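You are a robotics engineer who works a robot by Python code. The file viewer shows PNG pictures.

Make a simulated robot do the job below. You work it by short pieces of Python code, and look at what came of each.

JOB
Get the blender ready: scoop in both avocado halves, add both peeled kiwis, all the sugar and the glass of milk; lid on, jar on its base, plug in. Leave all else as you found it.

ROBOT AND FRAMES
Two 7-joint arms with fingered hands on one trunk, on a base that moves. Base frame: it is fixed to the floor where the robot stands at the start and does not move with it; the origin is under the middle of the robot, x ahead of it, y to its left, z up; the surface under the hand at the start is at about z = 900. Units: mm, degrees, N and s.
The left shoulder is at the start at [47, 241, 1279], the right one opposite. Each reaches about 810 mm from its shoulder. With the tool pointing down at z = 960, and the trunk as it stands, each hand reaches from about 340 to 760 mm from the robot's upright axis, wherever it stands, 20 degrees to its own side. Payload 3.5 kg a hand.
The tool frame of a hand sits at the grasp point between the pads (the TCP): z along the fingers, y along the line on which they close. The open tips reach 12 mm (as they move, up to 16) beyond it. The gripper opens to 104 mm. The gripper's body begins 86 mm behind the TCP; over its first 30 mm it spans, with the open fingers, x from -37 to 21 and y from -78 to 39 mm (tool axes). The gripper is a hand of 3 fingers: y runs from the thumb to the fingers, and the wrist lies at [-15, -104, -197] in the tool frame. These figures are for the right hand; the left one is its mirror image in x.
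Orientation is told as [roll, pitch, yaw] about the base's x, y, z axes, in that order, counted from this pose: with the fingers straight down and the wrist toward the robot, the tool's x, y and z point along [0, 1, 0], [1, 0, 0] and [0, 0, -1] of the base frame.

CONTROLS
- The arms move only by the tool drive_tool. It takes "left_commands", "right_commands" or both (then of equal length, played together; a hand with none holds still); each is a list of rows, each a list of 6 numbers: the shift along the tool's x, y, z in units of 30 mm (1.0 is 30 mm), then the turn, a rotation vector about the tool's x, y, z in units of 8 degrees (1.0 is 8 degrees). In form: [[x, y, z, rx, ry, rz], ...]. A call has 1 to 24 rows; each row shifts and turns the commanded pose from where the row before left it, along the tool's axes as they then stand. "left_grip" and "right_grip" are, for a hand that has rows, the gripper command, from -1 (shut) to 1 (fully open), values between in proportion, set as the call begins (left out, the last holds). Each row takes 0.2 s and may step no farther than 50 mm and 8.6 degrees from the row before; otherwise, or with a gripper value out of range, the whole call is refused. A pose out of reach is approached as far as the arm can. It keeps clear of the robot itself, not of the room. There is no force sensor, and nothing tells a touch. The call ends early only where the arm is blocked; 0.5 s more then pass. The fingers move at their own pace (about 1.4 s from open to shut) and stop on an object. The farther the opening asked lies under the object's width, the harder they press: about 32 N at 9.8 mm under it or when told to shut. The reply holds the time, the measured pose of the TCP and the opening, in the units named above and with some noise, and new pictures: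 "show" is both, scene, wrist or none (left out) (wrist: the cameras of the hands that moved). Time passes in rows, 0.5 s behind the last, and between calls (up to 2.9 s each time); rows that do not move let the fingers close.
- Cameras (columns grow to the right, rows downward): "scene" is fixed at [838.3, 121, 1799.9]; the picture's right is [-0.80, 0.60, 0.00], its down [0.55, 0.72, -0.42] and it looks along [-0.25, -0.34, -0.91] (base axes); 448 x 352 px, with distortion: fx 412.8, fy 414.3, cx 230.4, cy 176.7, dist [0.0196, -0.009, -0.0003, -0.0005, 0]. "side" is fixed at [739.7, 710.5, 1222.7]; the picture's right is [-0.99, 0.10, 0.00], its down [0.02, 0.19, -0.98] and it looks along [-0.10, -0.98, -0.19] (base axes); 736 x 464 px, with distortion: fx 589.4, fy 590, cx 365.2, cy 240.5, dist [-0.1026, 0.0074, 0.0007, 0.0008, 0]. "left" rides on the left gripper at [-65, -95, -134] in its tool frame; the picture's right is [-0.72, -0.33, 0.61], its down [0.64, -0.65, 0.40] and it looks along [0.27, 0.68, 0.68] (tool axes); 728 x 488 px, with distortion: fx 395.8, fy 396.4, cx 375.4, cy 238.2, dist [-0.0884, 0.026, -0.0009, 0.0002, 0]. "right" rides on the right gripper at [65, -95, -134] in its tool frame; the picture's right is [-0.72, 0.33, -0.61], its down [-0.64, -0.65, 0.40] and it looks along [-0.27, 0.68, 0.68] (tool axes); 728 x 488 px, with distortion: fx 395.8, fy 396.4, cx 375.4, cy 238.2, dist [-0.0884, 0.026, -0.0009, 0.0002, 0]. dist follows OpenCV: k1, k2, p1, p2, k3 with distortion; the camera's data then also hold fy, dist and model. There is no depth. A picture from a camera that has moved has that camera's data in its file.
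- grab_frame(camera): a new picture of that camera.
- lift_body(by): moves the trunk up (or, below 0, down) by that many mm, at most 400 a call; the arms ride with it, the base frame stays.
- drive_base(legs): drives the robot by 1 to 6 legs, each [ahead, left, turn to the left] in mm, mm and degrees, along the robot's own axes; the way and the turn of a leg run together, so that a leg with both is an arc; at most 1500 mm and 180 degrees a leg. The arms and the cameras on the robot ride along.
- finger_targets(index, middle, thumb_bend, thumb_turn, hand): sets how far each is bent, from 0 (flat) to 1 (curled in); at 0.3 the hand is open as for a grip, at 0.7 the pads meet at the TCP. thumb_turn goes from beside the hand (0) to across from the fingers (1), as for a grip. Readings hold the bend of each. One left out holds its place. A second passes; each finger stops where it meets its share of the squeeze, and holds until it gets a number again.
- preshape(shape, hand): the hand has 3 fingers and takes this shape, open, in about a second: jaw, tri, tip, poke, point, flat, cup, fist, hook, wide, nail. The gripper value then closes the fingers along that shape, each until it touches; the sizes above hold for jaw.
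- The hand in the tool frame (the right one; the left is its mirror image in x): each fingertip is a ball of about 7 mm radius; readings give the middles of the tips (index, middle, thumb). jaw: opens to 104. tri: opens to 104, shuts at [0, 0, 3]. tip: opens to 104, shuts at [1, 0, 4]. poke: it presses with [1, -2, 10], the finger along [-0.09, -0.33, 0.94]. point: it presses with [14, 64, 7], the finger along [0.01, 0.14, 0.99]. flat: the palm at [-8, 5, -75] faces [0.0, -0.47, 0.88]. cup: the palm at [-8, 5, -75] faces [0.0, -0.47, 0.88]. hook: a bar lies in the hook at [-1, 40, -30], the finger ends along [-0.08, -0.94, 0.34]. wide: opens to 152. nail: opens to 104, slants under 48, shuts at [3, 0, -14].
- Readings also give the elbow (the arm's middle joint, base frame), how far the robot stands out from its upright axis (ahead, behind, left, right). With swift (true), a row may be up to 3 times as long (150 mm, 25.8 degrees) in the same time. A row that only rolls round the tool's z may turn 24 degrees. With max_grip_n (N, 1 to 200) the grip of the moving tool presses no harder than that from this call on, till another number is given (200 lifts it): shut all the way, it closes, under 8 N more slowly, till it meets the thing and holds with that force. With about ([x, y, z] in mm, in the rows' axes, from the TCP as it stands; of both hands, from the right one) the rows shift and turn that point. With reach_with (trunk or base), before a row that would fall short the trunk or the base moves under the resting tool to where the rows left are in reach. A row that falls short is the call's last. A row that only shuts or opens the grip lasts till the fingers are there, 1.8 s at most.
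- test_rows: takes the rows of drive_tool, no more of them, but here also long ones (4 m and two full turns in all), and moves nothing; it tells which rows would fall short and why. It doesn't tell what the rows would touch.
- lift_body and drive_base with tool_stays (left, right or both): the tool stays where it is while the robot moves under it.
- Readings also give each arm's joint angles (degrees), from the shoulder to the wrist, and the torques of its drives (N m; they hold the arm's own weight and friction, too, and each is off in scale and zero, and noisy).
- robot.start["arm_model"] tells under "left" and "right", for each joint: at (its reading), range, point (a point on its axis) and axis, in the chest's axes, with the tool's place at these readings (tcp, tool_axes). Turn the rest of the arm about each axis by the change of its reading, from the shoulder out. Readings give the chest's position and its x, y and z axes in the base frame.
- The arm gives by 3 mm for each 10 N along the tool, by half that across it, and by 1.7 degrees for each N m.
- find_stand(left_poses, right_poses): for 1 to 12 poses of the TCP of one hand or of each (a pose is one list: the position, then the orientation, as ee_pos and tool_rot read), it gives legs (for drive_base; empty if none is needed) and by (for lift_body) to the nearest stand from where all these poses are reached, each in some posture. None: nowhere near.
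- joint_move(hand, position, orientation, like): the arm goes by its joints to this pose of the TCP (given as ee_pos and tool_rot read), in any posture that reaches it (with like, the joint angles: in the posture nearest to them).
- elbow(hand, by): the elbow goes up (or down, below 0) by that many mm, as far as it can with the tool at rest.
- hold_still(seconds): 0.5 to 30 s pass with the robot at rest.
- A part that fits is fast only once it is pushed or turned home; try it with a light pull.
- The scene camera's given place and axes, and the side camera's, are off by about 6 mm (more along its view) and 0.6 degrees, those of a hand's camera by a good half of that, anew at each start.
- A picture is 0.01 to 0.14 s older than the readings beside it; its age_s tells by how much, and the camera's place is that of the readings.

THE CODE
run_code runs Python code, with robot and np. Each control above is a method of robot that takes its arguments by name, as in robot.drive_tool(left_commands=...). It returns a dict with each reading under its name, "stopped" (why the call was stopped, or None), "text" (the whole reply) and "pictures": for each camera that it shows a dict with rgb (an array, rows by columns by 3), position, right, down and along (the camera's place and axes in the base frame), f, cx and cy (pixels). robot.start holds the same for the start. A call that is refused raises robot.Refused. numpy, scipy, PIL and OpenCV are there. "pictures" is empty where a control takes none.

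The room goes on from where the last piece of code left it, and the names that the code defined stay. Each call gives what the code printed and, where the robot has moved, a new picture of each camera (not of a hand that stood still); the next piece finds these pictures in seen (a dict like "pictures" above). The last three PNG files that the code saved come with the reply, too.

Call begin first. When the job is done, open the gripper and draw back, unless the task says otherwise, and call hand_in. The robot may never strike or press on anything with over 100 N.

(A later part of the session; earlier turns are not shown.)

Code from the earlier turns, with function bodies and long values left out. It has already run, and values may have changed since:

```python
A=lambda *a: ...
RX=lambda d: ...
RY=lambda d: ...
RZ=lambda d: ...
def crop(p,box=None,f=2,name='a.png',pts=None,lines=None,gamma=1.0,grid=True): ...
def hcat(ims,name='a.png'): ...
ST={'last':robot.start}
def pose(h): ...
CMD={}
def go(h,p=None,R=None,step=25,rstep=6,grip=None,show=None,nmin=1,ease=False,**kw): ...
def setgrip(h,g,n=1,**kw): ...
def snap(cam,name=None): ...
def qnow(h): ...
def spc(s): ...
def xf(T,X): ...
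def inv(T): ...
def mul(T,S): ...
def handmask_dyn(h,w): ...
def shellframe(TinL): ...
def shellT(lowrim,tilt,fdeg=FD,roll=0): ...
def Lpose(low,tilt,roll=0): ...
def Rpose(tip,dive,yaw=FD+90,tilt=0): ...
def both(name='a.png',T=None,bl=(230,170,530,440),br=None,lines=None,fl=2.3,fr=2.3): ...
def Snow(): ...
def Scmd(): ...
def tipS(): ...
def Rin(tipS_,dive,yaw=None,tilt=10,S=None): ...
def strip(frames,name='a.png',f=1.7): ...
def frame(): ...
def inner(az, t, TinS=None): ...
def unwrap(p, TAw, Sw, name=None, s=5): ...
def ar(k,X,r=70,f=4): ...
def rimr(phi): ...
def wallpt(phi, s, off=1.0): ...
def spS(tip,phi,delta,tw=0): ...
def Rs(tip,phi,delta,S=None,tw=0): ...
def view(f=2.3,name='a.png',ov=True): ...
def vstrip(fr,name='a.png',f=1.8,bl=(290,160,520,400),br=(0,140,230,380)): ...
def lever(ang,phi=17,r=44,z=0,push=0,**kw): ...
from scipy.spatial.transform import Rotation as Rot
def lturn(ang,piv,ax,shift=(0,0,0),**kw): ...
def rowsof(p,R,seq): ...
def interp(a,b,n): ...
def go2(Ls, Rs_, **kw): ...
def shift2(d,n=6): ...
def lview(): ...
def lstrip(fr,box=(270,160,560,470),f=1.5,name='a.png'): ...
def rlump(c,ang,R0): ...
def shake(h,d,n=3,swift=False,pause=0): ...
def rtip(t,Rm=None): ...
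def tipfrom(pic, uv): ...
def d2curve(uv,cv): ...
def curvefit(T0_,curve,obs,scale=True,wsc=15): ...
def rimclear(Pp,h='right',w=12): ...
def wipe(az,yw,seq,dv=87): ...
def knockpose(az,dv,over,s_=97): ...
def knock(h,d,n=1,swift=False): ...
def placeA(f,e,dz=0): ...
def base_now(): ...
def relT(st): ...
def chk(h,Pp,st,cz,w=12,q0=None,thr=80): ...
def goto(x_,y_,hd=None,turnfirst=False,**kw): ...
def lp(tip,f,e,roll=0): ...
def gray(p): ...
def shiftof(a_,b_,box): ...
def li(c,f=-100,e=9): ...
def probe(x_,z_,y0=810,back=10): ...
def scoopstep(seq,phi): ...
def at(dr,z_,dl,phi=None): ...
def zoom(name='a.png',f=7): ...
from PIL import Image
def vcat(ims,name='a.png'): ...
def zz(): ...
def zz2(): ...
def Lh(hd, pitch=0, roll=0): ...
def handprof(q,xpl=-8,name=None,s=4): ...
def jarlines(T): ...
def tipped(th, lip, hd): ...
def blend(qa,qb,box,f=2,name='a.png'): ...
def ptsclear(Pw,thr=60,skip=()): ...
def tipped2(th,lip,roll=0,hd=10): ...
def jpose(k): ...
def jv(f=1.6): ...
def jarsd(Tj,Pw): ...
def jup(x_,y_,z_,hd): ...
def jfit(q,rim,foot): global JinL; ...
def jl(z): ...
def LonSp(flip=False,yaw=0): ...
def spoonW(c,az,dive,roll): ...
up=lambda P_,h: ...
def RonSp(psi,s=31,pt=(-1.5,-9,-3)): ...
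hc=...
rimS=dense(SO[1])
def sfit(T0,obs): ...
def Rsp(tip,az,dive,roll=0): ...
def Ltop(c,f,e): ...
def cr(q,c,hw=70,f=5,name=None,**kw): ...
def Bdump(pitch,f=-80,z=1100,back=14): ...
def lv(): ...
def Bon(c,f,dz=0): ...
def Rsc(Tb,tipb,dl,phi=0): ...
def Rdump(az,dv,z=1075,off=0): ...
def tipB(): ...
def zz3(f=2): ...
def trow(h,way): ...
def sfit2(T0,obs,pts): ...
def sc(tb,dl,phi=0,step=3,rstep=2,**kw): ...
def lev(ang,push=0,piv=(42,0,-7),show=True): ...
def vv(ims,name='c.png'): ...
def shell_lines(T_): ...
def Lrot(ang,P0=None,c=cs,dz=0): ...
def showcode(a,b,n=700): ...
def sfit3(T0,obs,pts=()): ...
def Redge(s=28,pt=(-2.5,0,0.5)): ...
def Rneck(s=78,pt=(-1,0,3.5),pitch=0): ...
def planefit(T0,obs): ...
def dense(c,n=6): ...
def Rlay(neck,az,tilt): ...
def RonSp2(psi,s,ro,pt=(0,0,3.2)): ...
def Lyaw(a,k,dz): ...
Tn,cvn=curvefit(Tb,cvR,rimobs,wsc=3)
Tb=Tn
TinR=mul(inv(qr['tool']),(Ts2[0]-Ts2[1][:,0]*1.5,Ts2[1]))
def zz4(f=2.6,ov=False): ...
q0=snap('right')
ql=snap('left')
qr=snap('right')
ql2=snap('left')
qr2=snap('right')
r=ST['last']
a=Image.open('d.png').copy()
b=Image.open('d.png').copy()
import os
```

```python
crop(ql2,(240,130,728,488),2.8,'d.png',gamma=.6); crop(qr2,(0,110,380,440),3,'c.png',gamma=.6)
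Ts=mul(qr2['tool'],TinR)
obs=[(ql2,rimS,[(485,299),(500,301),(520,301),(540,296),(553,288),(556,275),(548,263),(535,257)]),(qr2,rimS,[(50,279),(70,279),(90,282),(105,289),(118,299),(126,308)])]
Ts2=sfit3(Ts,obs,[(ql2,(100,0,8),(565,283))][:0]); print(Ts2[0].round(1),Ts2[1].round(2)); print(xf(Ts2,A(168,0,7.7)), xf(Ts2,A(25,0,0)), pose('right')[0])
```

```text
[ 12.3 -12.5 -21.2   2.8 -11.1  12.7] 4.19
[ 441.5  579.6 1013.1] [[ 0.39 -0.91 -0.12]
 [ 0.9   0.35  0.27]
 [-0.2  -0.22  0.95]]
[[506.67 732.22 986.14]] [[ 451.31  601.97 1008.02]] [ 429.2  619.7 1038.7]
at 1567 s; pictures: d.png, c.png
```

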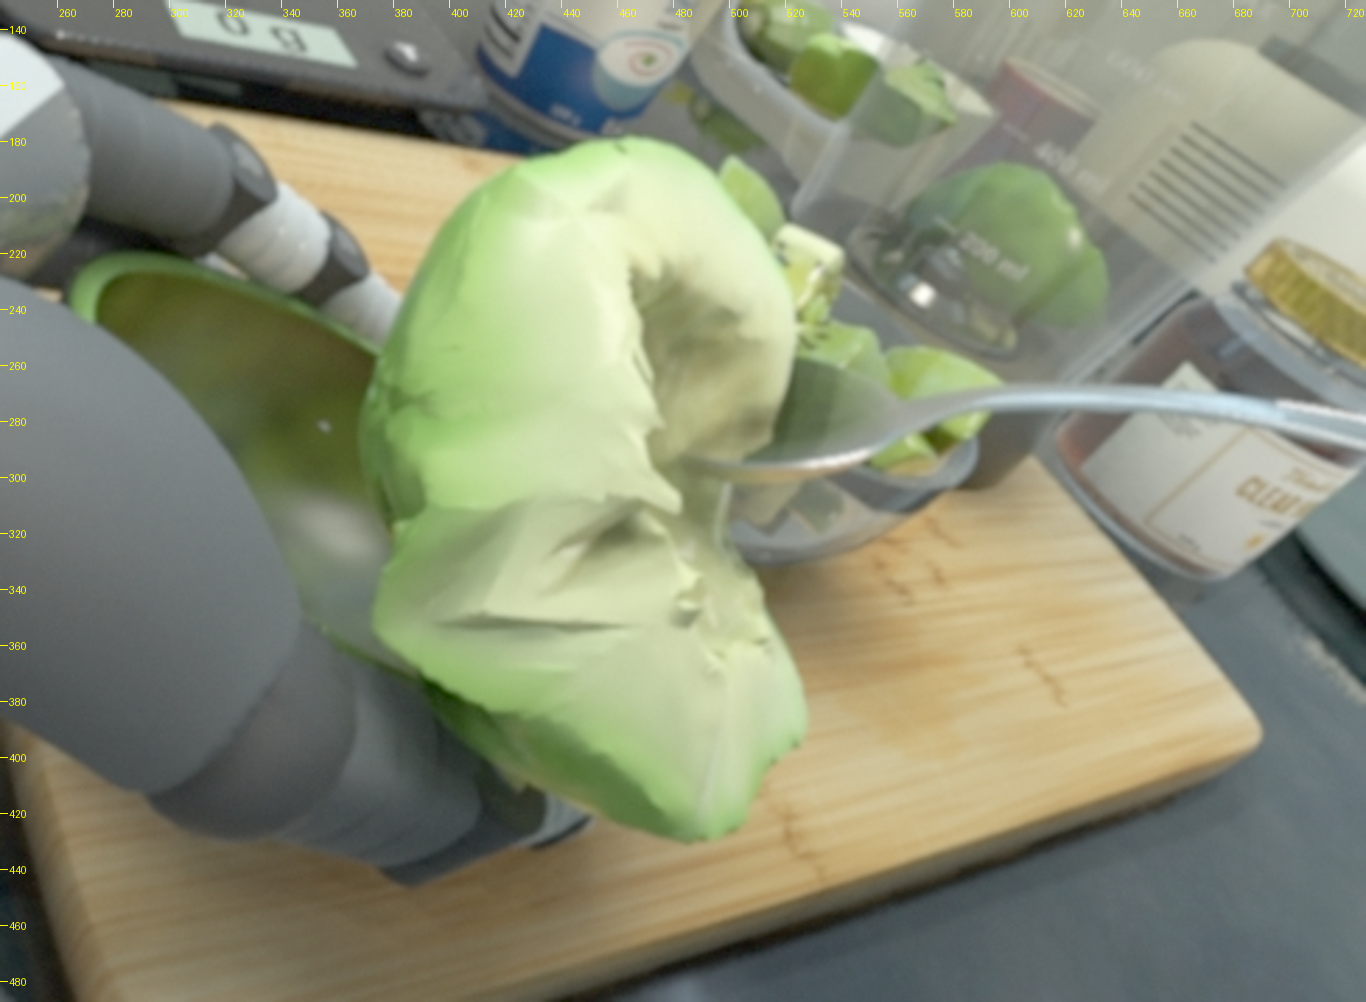

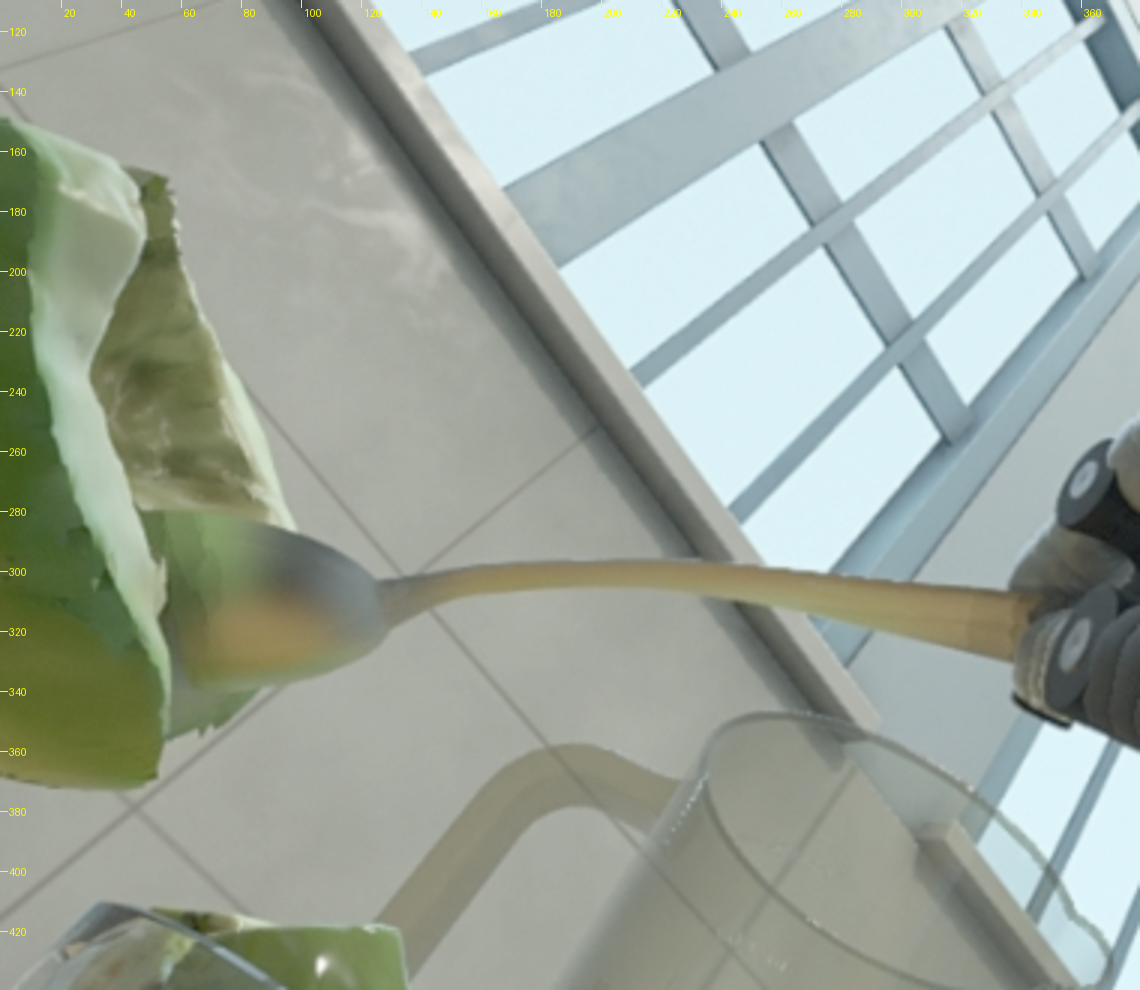

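```python
q3=snap('left'); q4=snap('right')
a=hcat([crop(q3,(250,140,600,440),2,None,gamma=.6),crop(q4,(0,110,380,410),2,None,gamma=.6)],'c.png')
print(qnow('right').round()); print([ (j['range']) for j in robot.start['arm_model']['right']['joints']] if 'joints' in robot.start['arm_model']['right'] else robot.start['arm_model']['right'].keys())
def spW(c,az,dv,tw=0,s=150):
    R=RZ(az)@RY(dv)@RX(tw); return mul((A(c)-R@A(s,0,8),R),inv(TinR))
st_=base_now()
for c,az,dv,tw in [((500,720,1020),57,15,0),((500,720,1020),57,15,20),((470,640,1150),50,10,20),((500,540,1160),45,10,20),((600,520,1160),45,10,20),((608,528,1140),45,40,0),((608,528,1100),45,80,0),((608,528,1085),45,110,0),((608,528,1085),45,120,0)]:
    print(c,az,dv,tw,chk('right',spW(c,az,dv,tw),st_,1308))
```

```text
[ 41.   9. -97.  70. -94. -95. 112.]
dict_keys(['at', 'range', 'point', 'axis', 'slides', 'tcp', 'tool_axes'])
(500, 720, 1020) 57 15 0 ([40, 9, -95, 74, -92, -97, 113], 0.0, {'counter': (32, 'hand12')})
(500, 720, 1020) 57 15 20 ([37, 9, -87, 89, -78, -94, 101], 0.0, {})
(470, 640, 1150) 50 10 20 ([40, 20, -82, 120, -77, -101, 82], 0.0, {})
(500, 540, 1160) 45 10 20 ([43, 33, -77, 123, -69, -100, 88], 0.1, {})
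(600, 520, 1160) 45 10 20 ([51, 28, -72, 103, -60, -89, 98], 0.0, {})
(608, 528, 1140) 45 40 0 ([63, 37, -81, 106, -57, -69, 78], 0.0, {})
(608, 528, 1100) 45 80 0 ([82, 29, -84, 101, -10, -61, 30], 0.0, {})
(608, 528, 1085) 45 110 0 ([95, 10, -93, 75, 24, -60, 0], 0.2, {})
(608, 528, 1085) 45 120 0 ([97, 1, -95, 61, 36, -59, -12], 0.2, {})
at 1570 s; pictures: c.png
```

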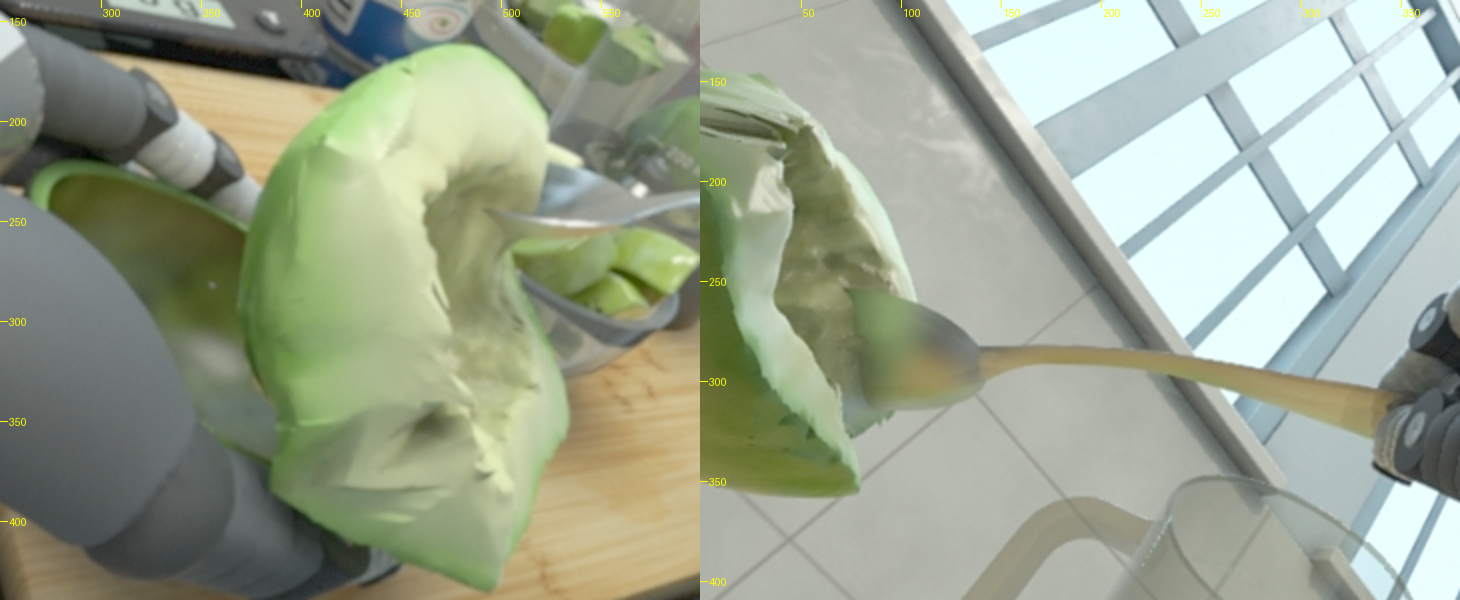

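```python
setgrip('left',80/52-1,3,max_grip_n=5)
def z5(f=2):
    q3=snap('left'); q4=snap('right')
    a=crop(q3,(240,150,600,450),f,None,gamma=.7); b=crop(q4,(0,90,340,390),f,None,gamma=.6)
    im=Image.new('RGB',(a.width+b.width,a.height)); im.paste(a,(0,0)); im.paste(b,(a.width,0)); return im
sc((10,9,28),19); a=z5()
sc((8,15,12),25); b=z5()
vv([a,b])
```

```text
left at [512.3 723.5 941.9] [-64.   -0.2   6.2] w 82.2 err [1.17 0.32 0.82] [ 0.02 -0.2   0.2 ]
right at [ 438.7  619.2 1033.2] [-107.9  -79.    97.5] w 0.0 err [-0.71 -0.13 -2.13] [0.15 0.18 0.08]
   tip [ 9.5  7.3 27.2] R [9.23, -1.96, 2.51, 3.24, -0.61, -0.44, 0.0] L [10.22, 3.09, 5.12, 2.71, -0.16, -0.09, -0.07] 73.0
right at [ 449.8  621.5 1031.3] [-94.  -73.8  84. ] w 0.0 err [ 1.39 -0.48 -1.94] [0.   0.17 0.47]
   tip [ 6.7 14.4 11.2] R [9.71, -1.35, 3.03, 2.65, -0.6, -0.49, 0.08] L [10.58, 3.44, 5.47, 2.89, -0.18, 0.06, -0.08] 72.9
at 1577 s; pictures: scene, right, left, side, c.png
```

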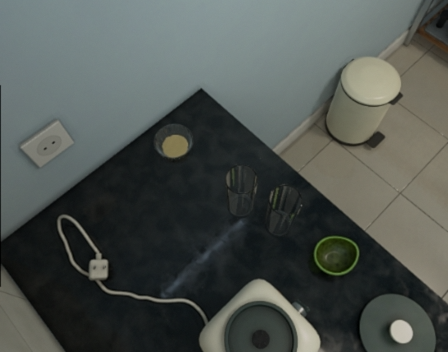

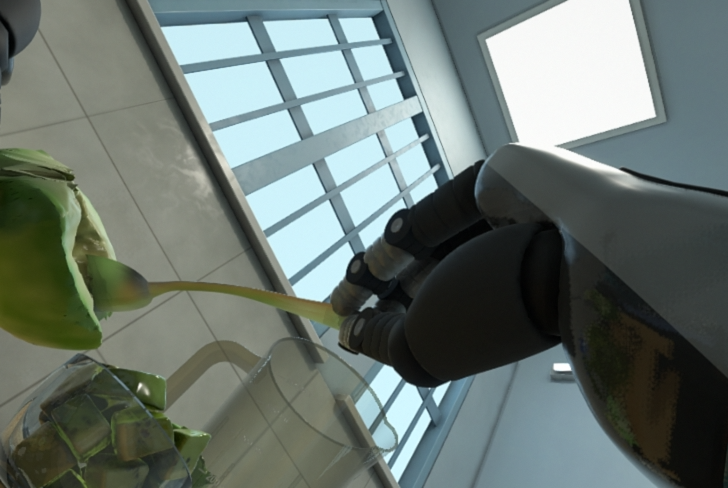

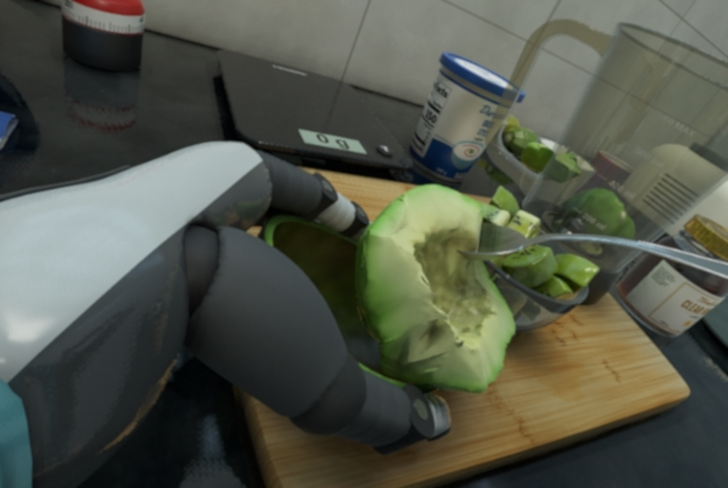

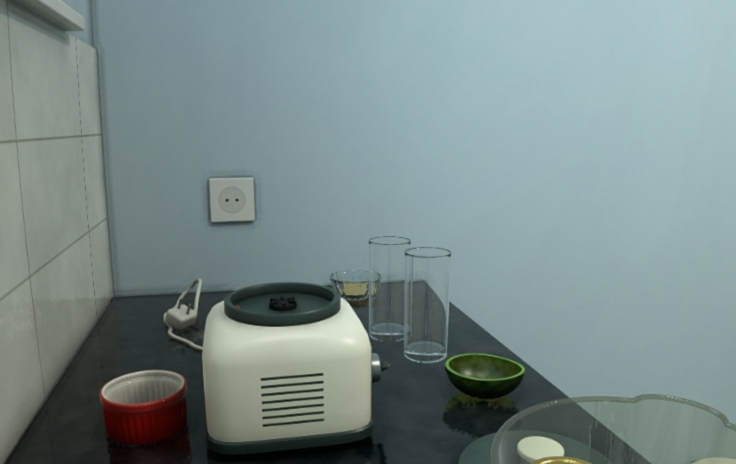

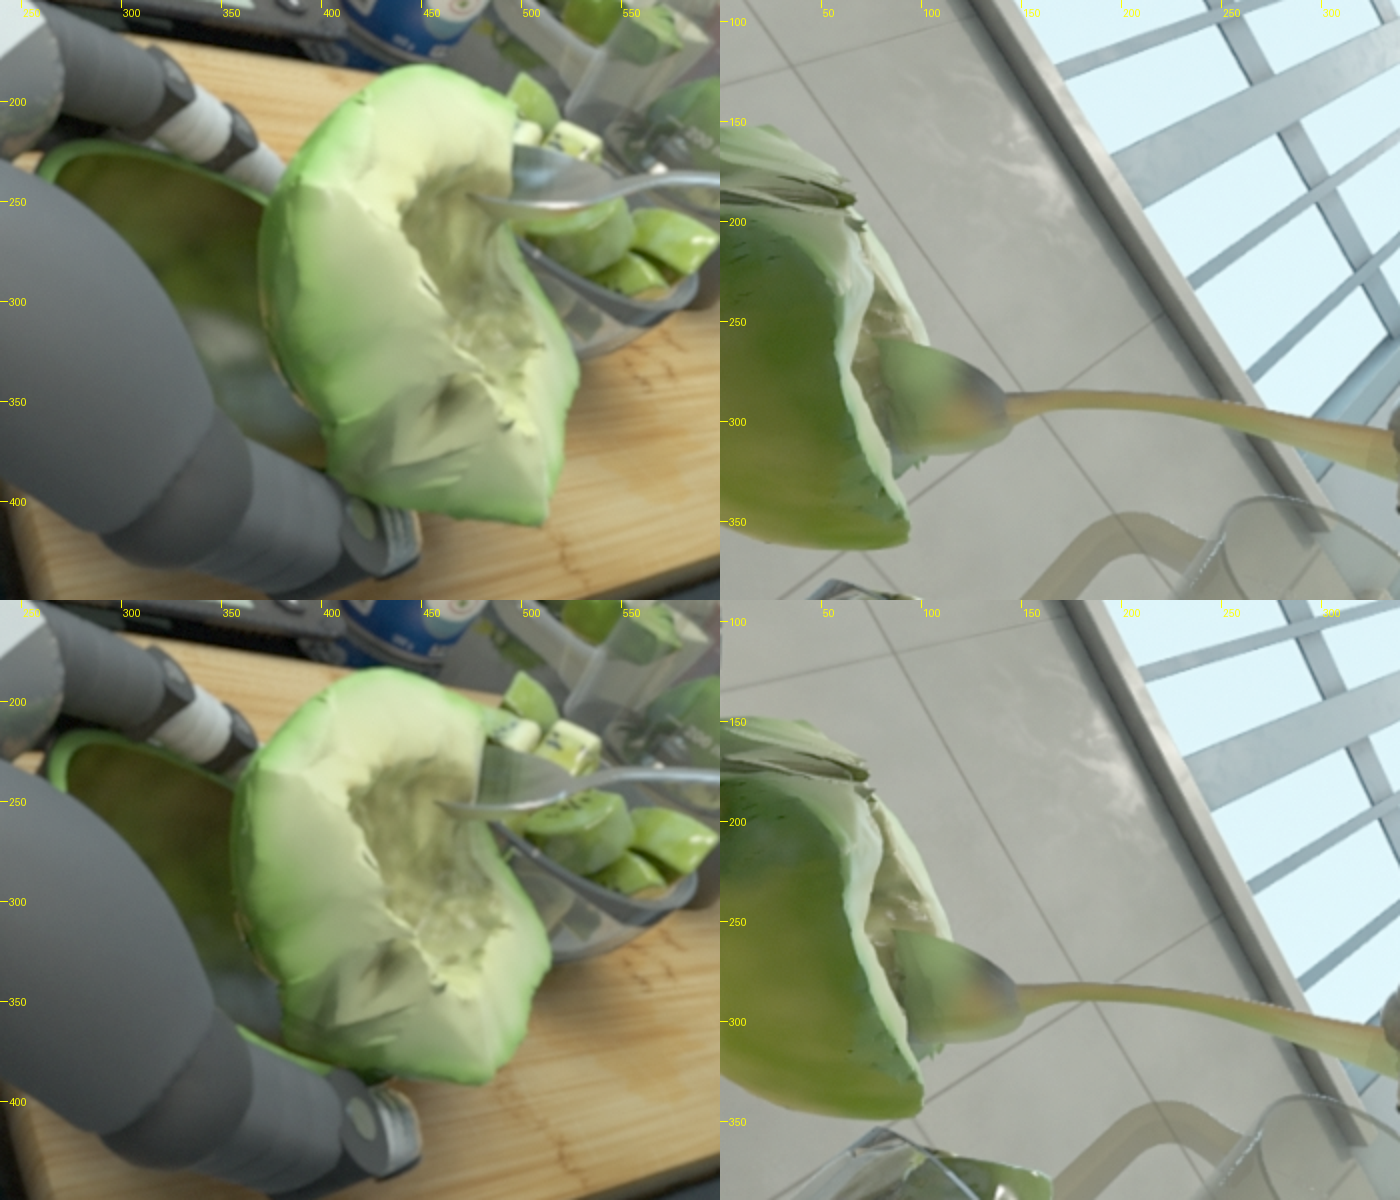

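```python
sc((-4,13,5),27); a=z5()
sc((-14,10,-3),28); b=z5()
vv([a,b])
```

```text
right at [ 454.3  633.5 1028.7] [-91.2 -72.   80.5] w 0.0 err [-0.08 -1.08 -0.84] [ 0.01  0.16 -0.23]
   tip [-3.8 13.1  5.1] R [9.13, -2.68, 3.05, 2.55, -0.62, -0.41, 0.1] L [10.23, 3.91, 5.4, 2.85, -0.15, 0.04, -0.06] 72.5
right at [ 457.8  644.2 1021.3] [-89.8 -71.2  79.1] w 0.0 err [-0.13 -0.68 -1.43] [ 0.14  0.19 -0.24]
   tip [-14.3   9.7  -3.2] R [9.24, -3.16, 2.59, 2.96, -0.67, -0.27, 0.17] L [10.7, 3.2, 5.27, 3.56, -0.26, -0.1, -0.1] 74.9
at 1580 s; pictures: scene, right, side, c.png
```

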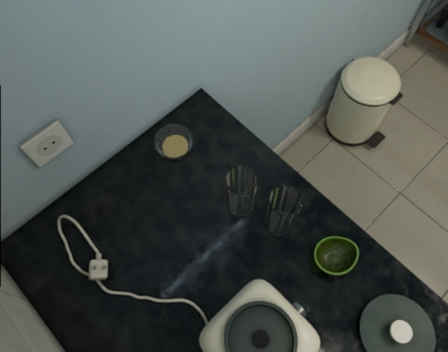

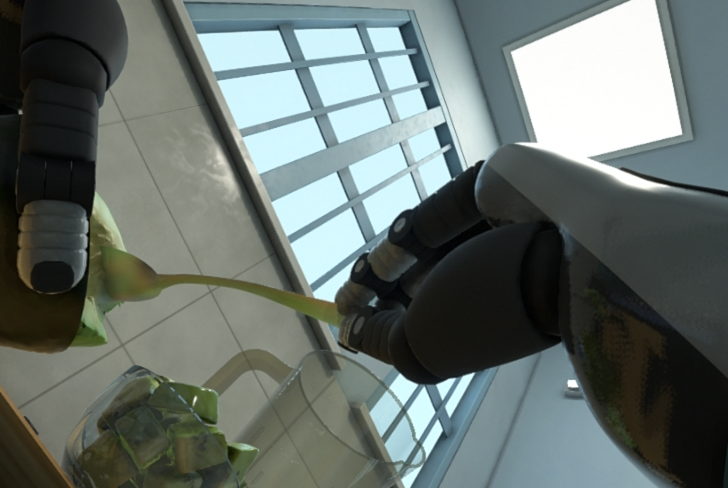

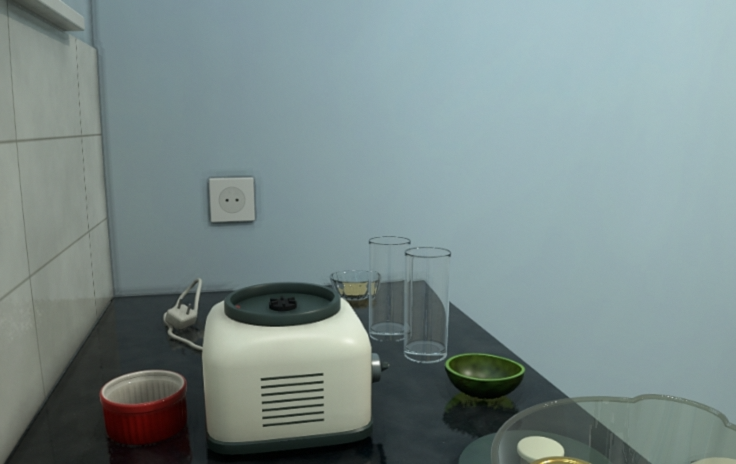

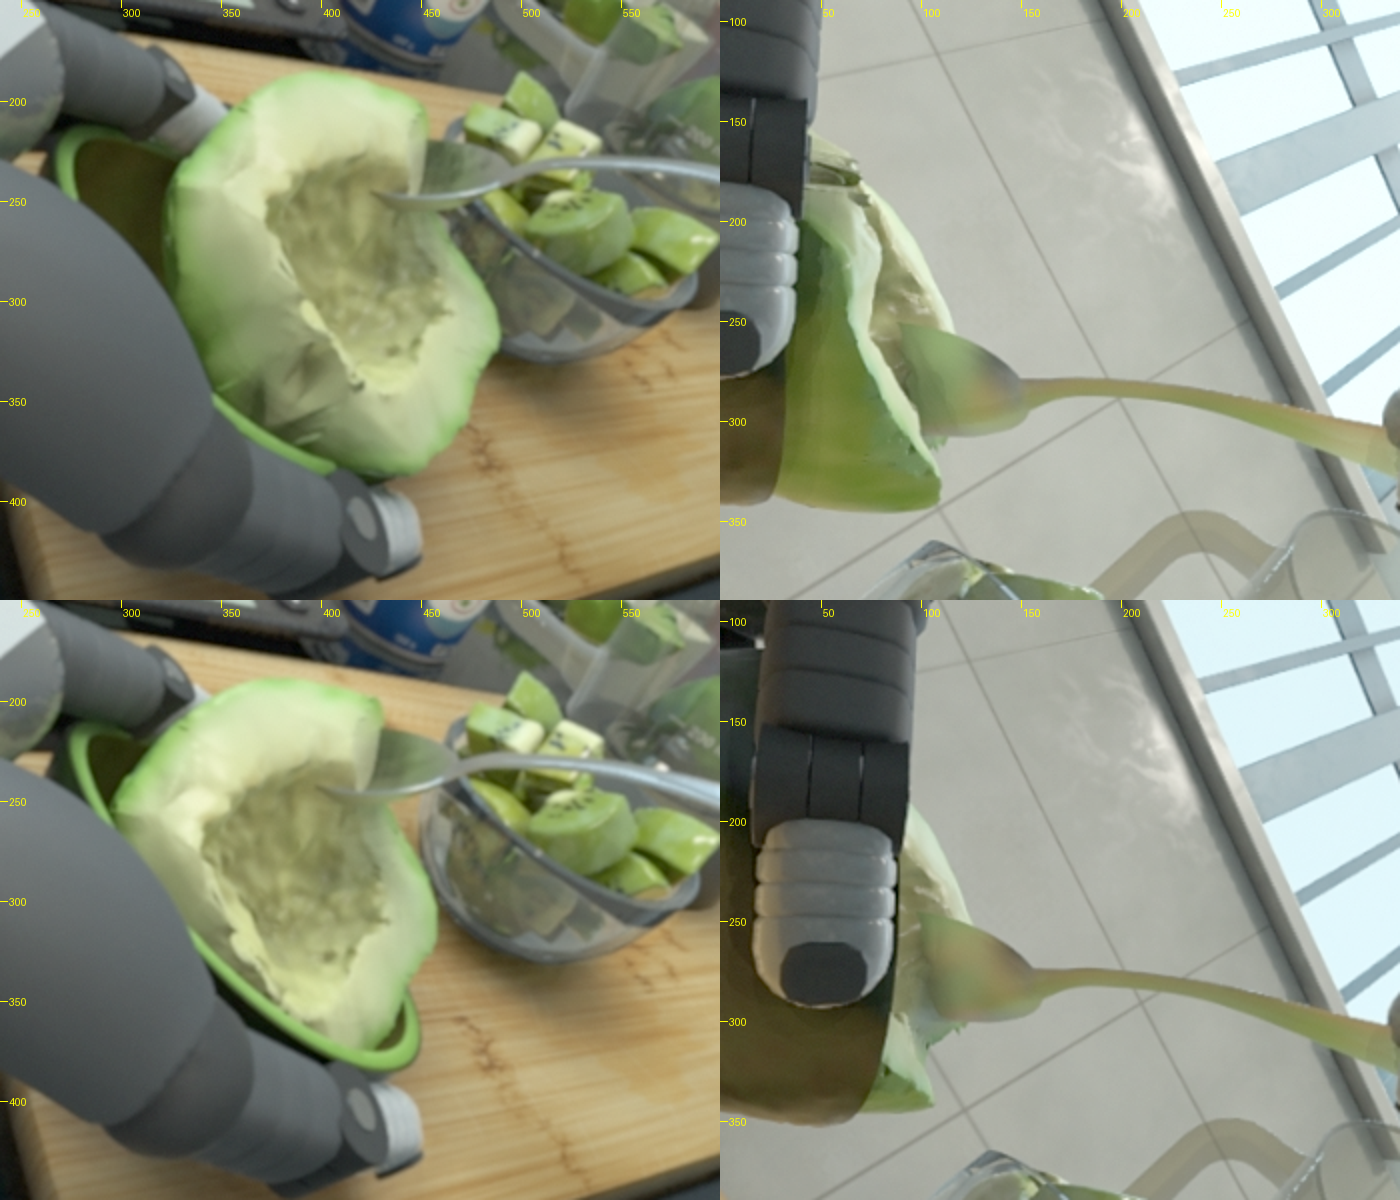

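```python
ql=snap('left'); qr=snap('right'); r=ST['last']; print(r['left_fingertips'], r['right_fingertips'])
print(hc.shape, hc[::6].round(1))
crop(ql,(240,160,728,440),3,'d.png',gamma=.7); crop(qr,(0,150,400,400),3.6,'c.png',gamma=.6)
```

```text
[[-9.3, 43.1, 4.3], [9.3, 43.5, 4.1], [-0.3, -45.1, 3.8]] [[10.2, 5.1, 3.0], [-9.6, 4.2, 2.7], [-0.6, -6.3, 2.2]]
(60, 3) [[  5.    0.    1.5]
 [ 15.9   0.    2.6]
 [ 26.8   0.    4.1]
 [ 37.6   0.    6.2]
 [ 48.5   0.    8.5]
 [ 59.4   0.   11.4]
 [ 70.3   0.   13.8]
 [ 81.2   0.   14.9]
 [ 92.1   0.   15.1]
 [102.9   0.   14.1]]
at 1580 s; pictures: d.png, c.png
```

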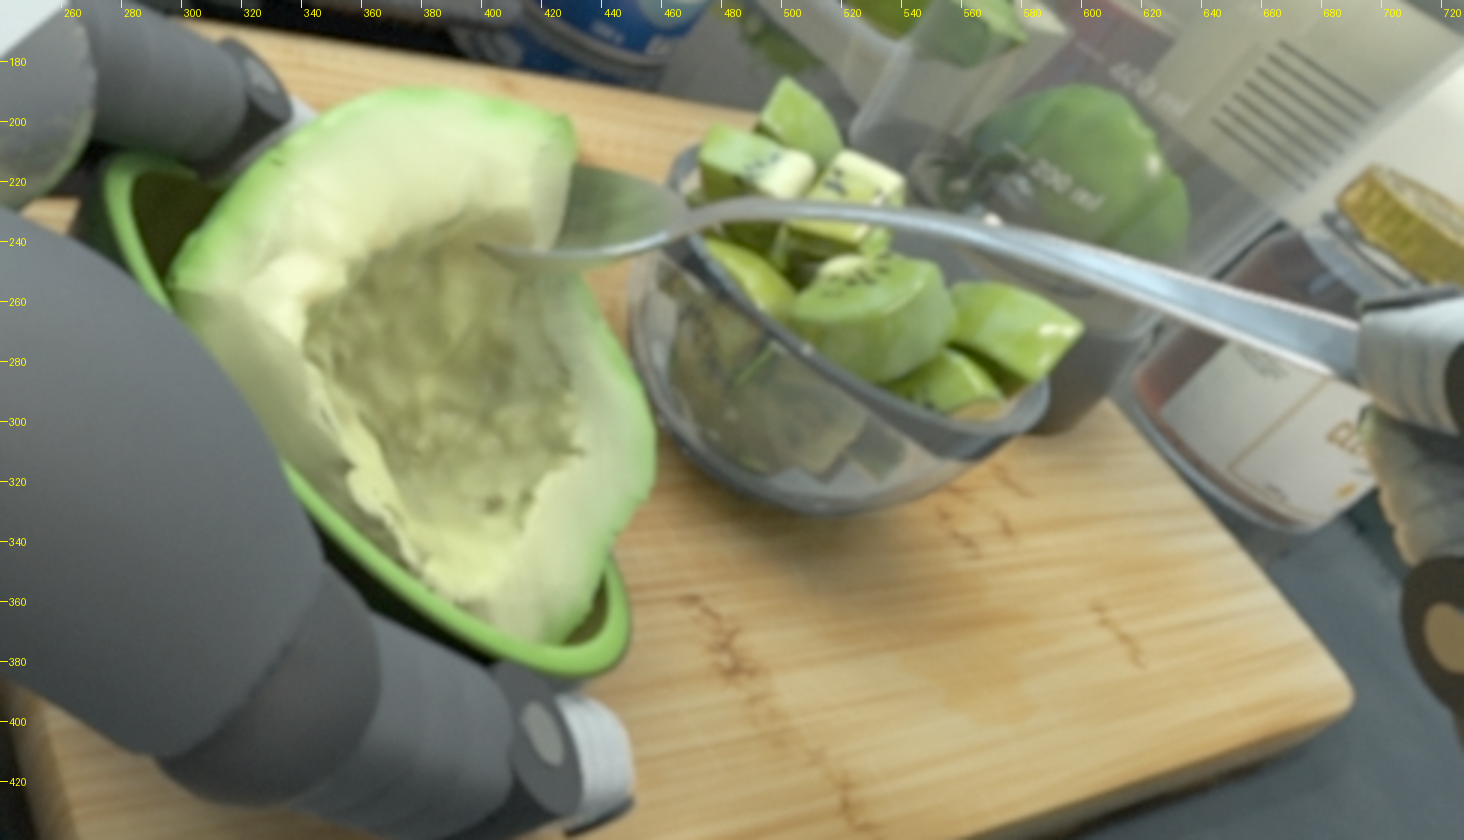

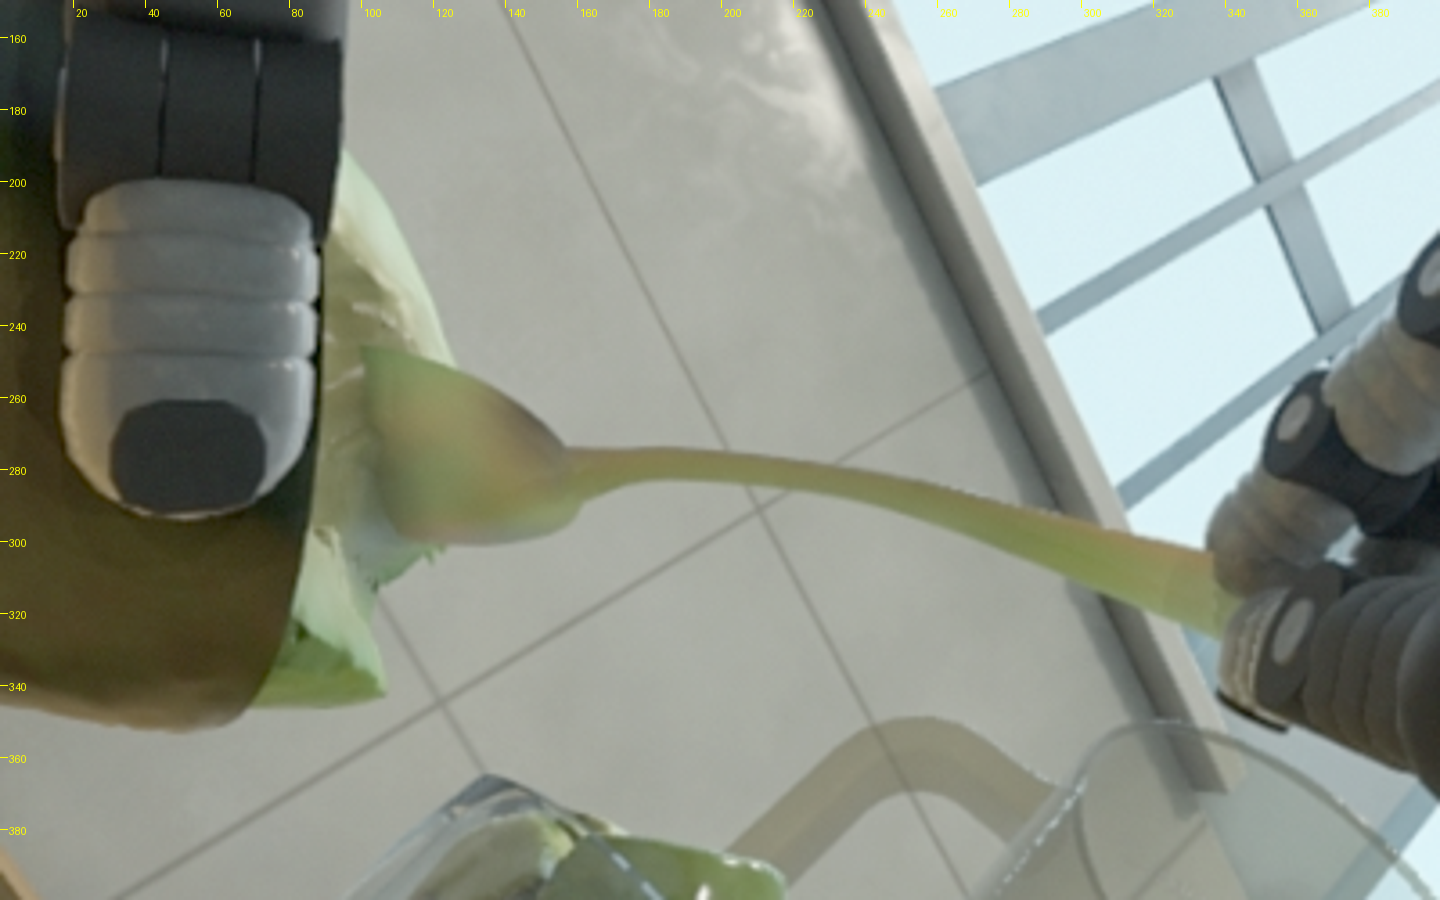

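```python
Ts=mul(qr['tool'],TinR)
obs=[(ql,rimS,[(400,242),(415,246),(435,246),(455,241),(467,233),(462,223),(447,217),(432,215)]),
     (ql,hc,[(490,229),(520,230),(560,238),(600,249),(640,262),(680,274)]),
     (qr,rimS,[(101,246),(115,248),(130,253),(145,262),(155,272)]),
     (qr,hc,[(175,279),(200,279),(230,283),(260,291),(290,300),(320,310)])]
Ts2=sfit3(Ts,obs,[(qr,(104,0,12),(160,281)),(ql,(104,0,12),(468,235))]); T2=mul(inv(qr['tool']),Ts2)
print(T2[0].round(1),T2[1].round(2),'tip tool',xf(T2,A(168,0,7.7)).round(1),'s25',xf(T2,spc(25)).round(1))
print('tip world',xf(Ts2,A(168,0,7.7)).round(1),'in Tb',xf(mul(inv(Tb),Ts2),A(168,0,7.7)).round(1),Ts2[1].round(2))
pl_=[(275,220),(279,211),(288,210),(279,240),(292,262),(335,322),(360,348),(390,371),(420,383),(438,384),(448,374),(449,360)]
pr_=[(88,240),(87,270),(85,295),(81,315),(75,335)]
Tn,cv_=curvefit(Tb,cvn,[(ql,pl_),(qr,pr_)],wsc=25)
print(Tn[0].round(1),Tn[1].round(2)); print('rel',Rot.from_matrix(Tb[1].T@Tn[1]).as_euler('zyx',degrees=True).round(1), (Tb[1].T@(Tn[0]-Tb[0])).round(1))
L=[xf(Tn,cv_),xf(Ts2,rimS),xf(Ts2,hc)]
a=crop(ql,(240,160,728,440),2,None,gamma=.7,lines=L); b=crop(qr,(0,150,400,400),2.4,None,gamma=.6,lines=L); vv([a,b])
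```

```text
[  6.9  -4.1   1.8   2.9  -3.9 -12.9] 10.52
[-20.3   0.6 -11.3] [[ 0.81  0.57  0.12]
 [-0.22  0.11  0.97]
 [ 0.54 -0.81  0.21]] tip tool [[116.8 -28.7  81.6]] s25 [[ 0.4 -1.3  3.1]]
tip world [[557.  729.4 957.4]] in Tb [[-15.8  40.1   5.2]] [[ 0.66 -0.69  0.29]
 [ 0.58  0.72  0.38]
 [-0.47 -0.08  0.88]]
rms 0.62 scale [0.99 1.04]
[515.7 737.3 952.4] [[-0.72  0.69  0.12]
 [-0.68 -0.64 -0.37]
 [-0.17 -0.34  0.92]]
rel [ -8.1  18.4 -22.2] [-0.4  0.8  1.5]
at 1580 s; pictures: c.png
```

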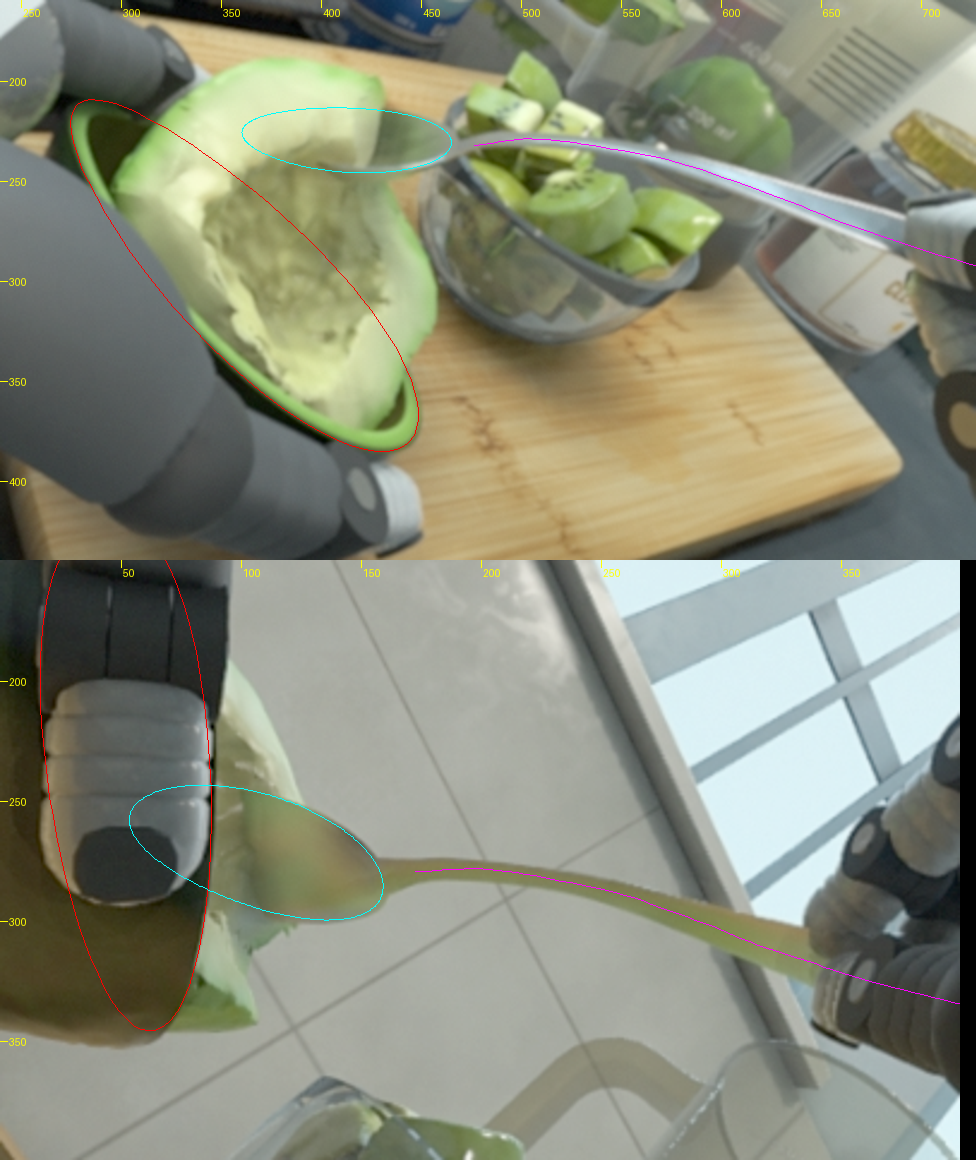

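```python
TinR_old=TinR; TinR=T2
def mv(d,h='right',step=3):
    p,R=CMD[h]; go(h,p+A(d),R,step=step); r=ST['last']; print('   tip',tipB(),'R',r['right_joint torques'],'L',r['left_joint torques'],r['left_gripper_width'])
yb=Tb[1][:,1]; xb=Tb[1][:,0]
mv(-12*yb+A(0,0,-1)); a=z5()
mv(-11*yb+A(0,0,-3)+3*xb); b=z5()
vv([a,b])
```

```text
right at [ 450.1  650.1 1020.4] [-89.9 -71.1  79.3] w 0.0 err [ 2.26 -1.24 -0.56] [ 0.04  0.18 -0.14]
   tip [-15.9  30.3   3.8] R [8.81, -3.53, 2.47, 3.26, -0.81, -0.47, 0.07] L [10.71, 3.12, 5.45, 3.09, -0.21, -0.02, -0.04] 74.6
right at [ 437.2  656.  1015.8] [-90.  -71.1  79.3] w 0.0 err [ 0.23  1.25 -1.7 ] [ 0.03  0.15 -0.23]
   tip [-14.1  16.3   0. ] R [8.49, -2.8, 2.18, 3.35, -0.78, -0.37, 0.19] L [10.7, 3.04, 5.84, 2.95, -0.19, 0.04, -0.07] 73.9
at 1583 s; pictures: scene, right, side, c.png
```

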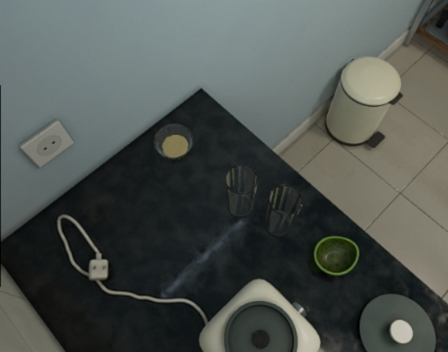

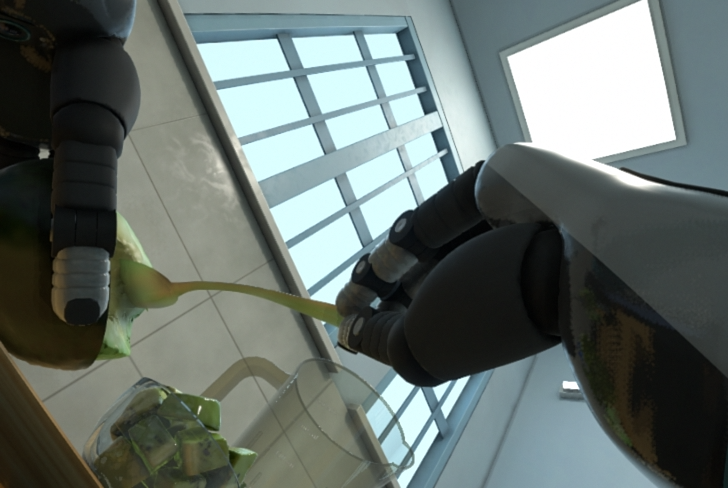

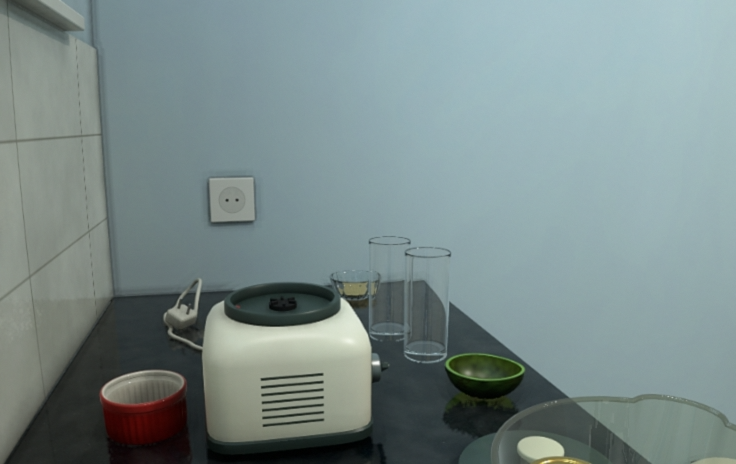

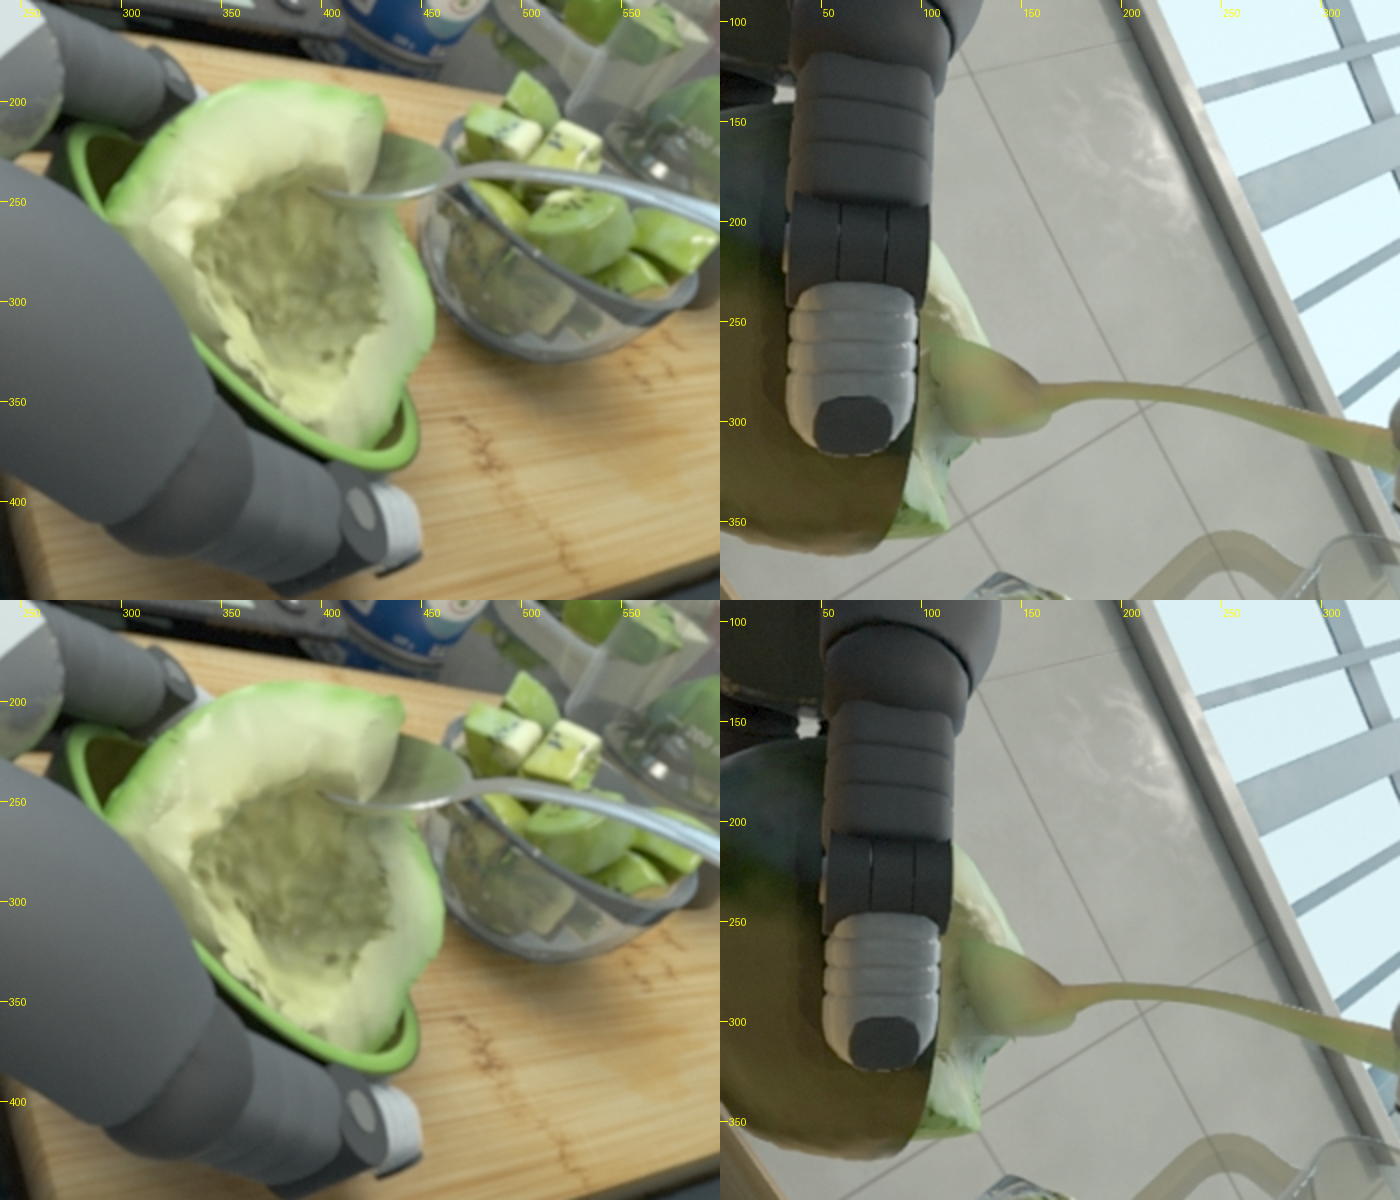

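```python
mv(26*yb+A(0,0,2)); a=z5()
ax_=CMD['right'][1]@TinR[1][:,0]; print(ax_)
mv(-14*ax_,step=2); b=z5()
vv([a,b])
```

```text
right at [ 460.2  639.5 1020.1] [-89.7 -71.1  79.2] w 0.0 err [ 1.38 -1.26 -1.06] [ 0.05  0.24 -0.05]
   tip [-12.5  44.2   2.3] R [9.98, -2.26, 2.59, 3.03, -0.53, -0.38, 0.08] L [10.58, 3.43, 5.72, 3.04, -0.19, -0.09, -0.08] 73.0
[ 0.66  0.59 -0.47]
right at [ 449.5  633.1 1026.3] [-89.7 -71.1  79.2] w 0.0 err [-0.06  0.54 -1.42] [ 0.05  0.24 -0.05]
   tip [-0.9 39.1  7.9] R [9.44, -2.52, 2.82, 2.67, -0.6, -0.55, 0.08] L [10.85, 3.45, 4.93, 2.66, -0.14, 0.19, -0.06] 73.2
at 1587 s; pictures: scene, right, side, c.png
```

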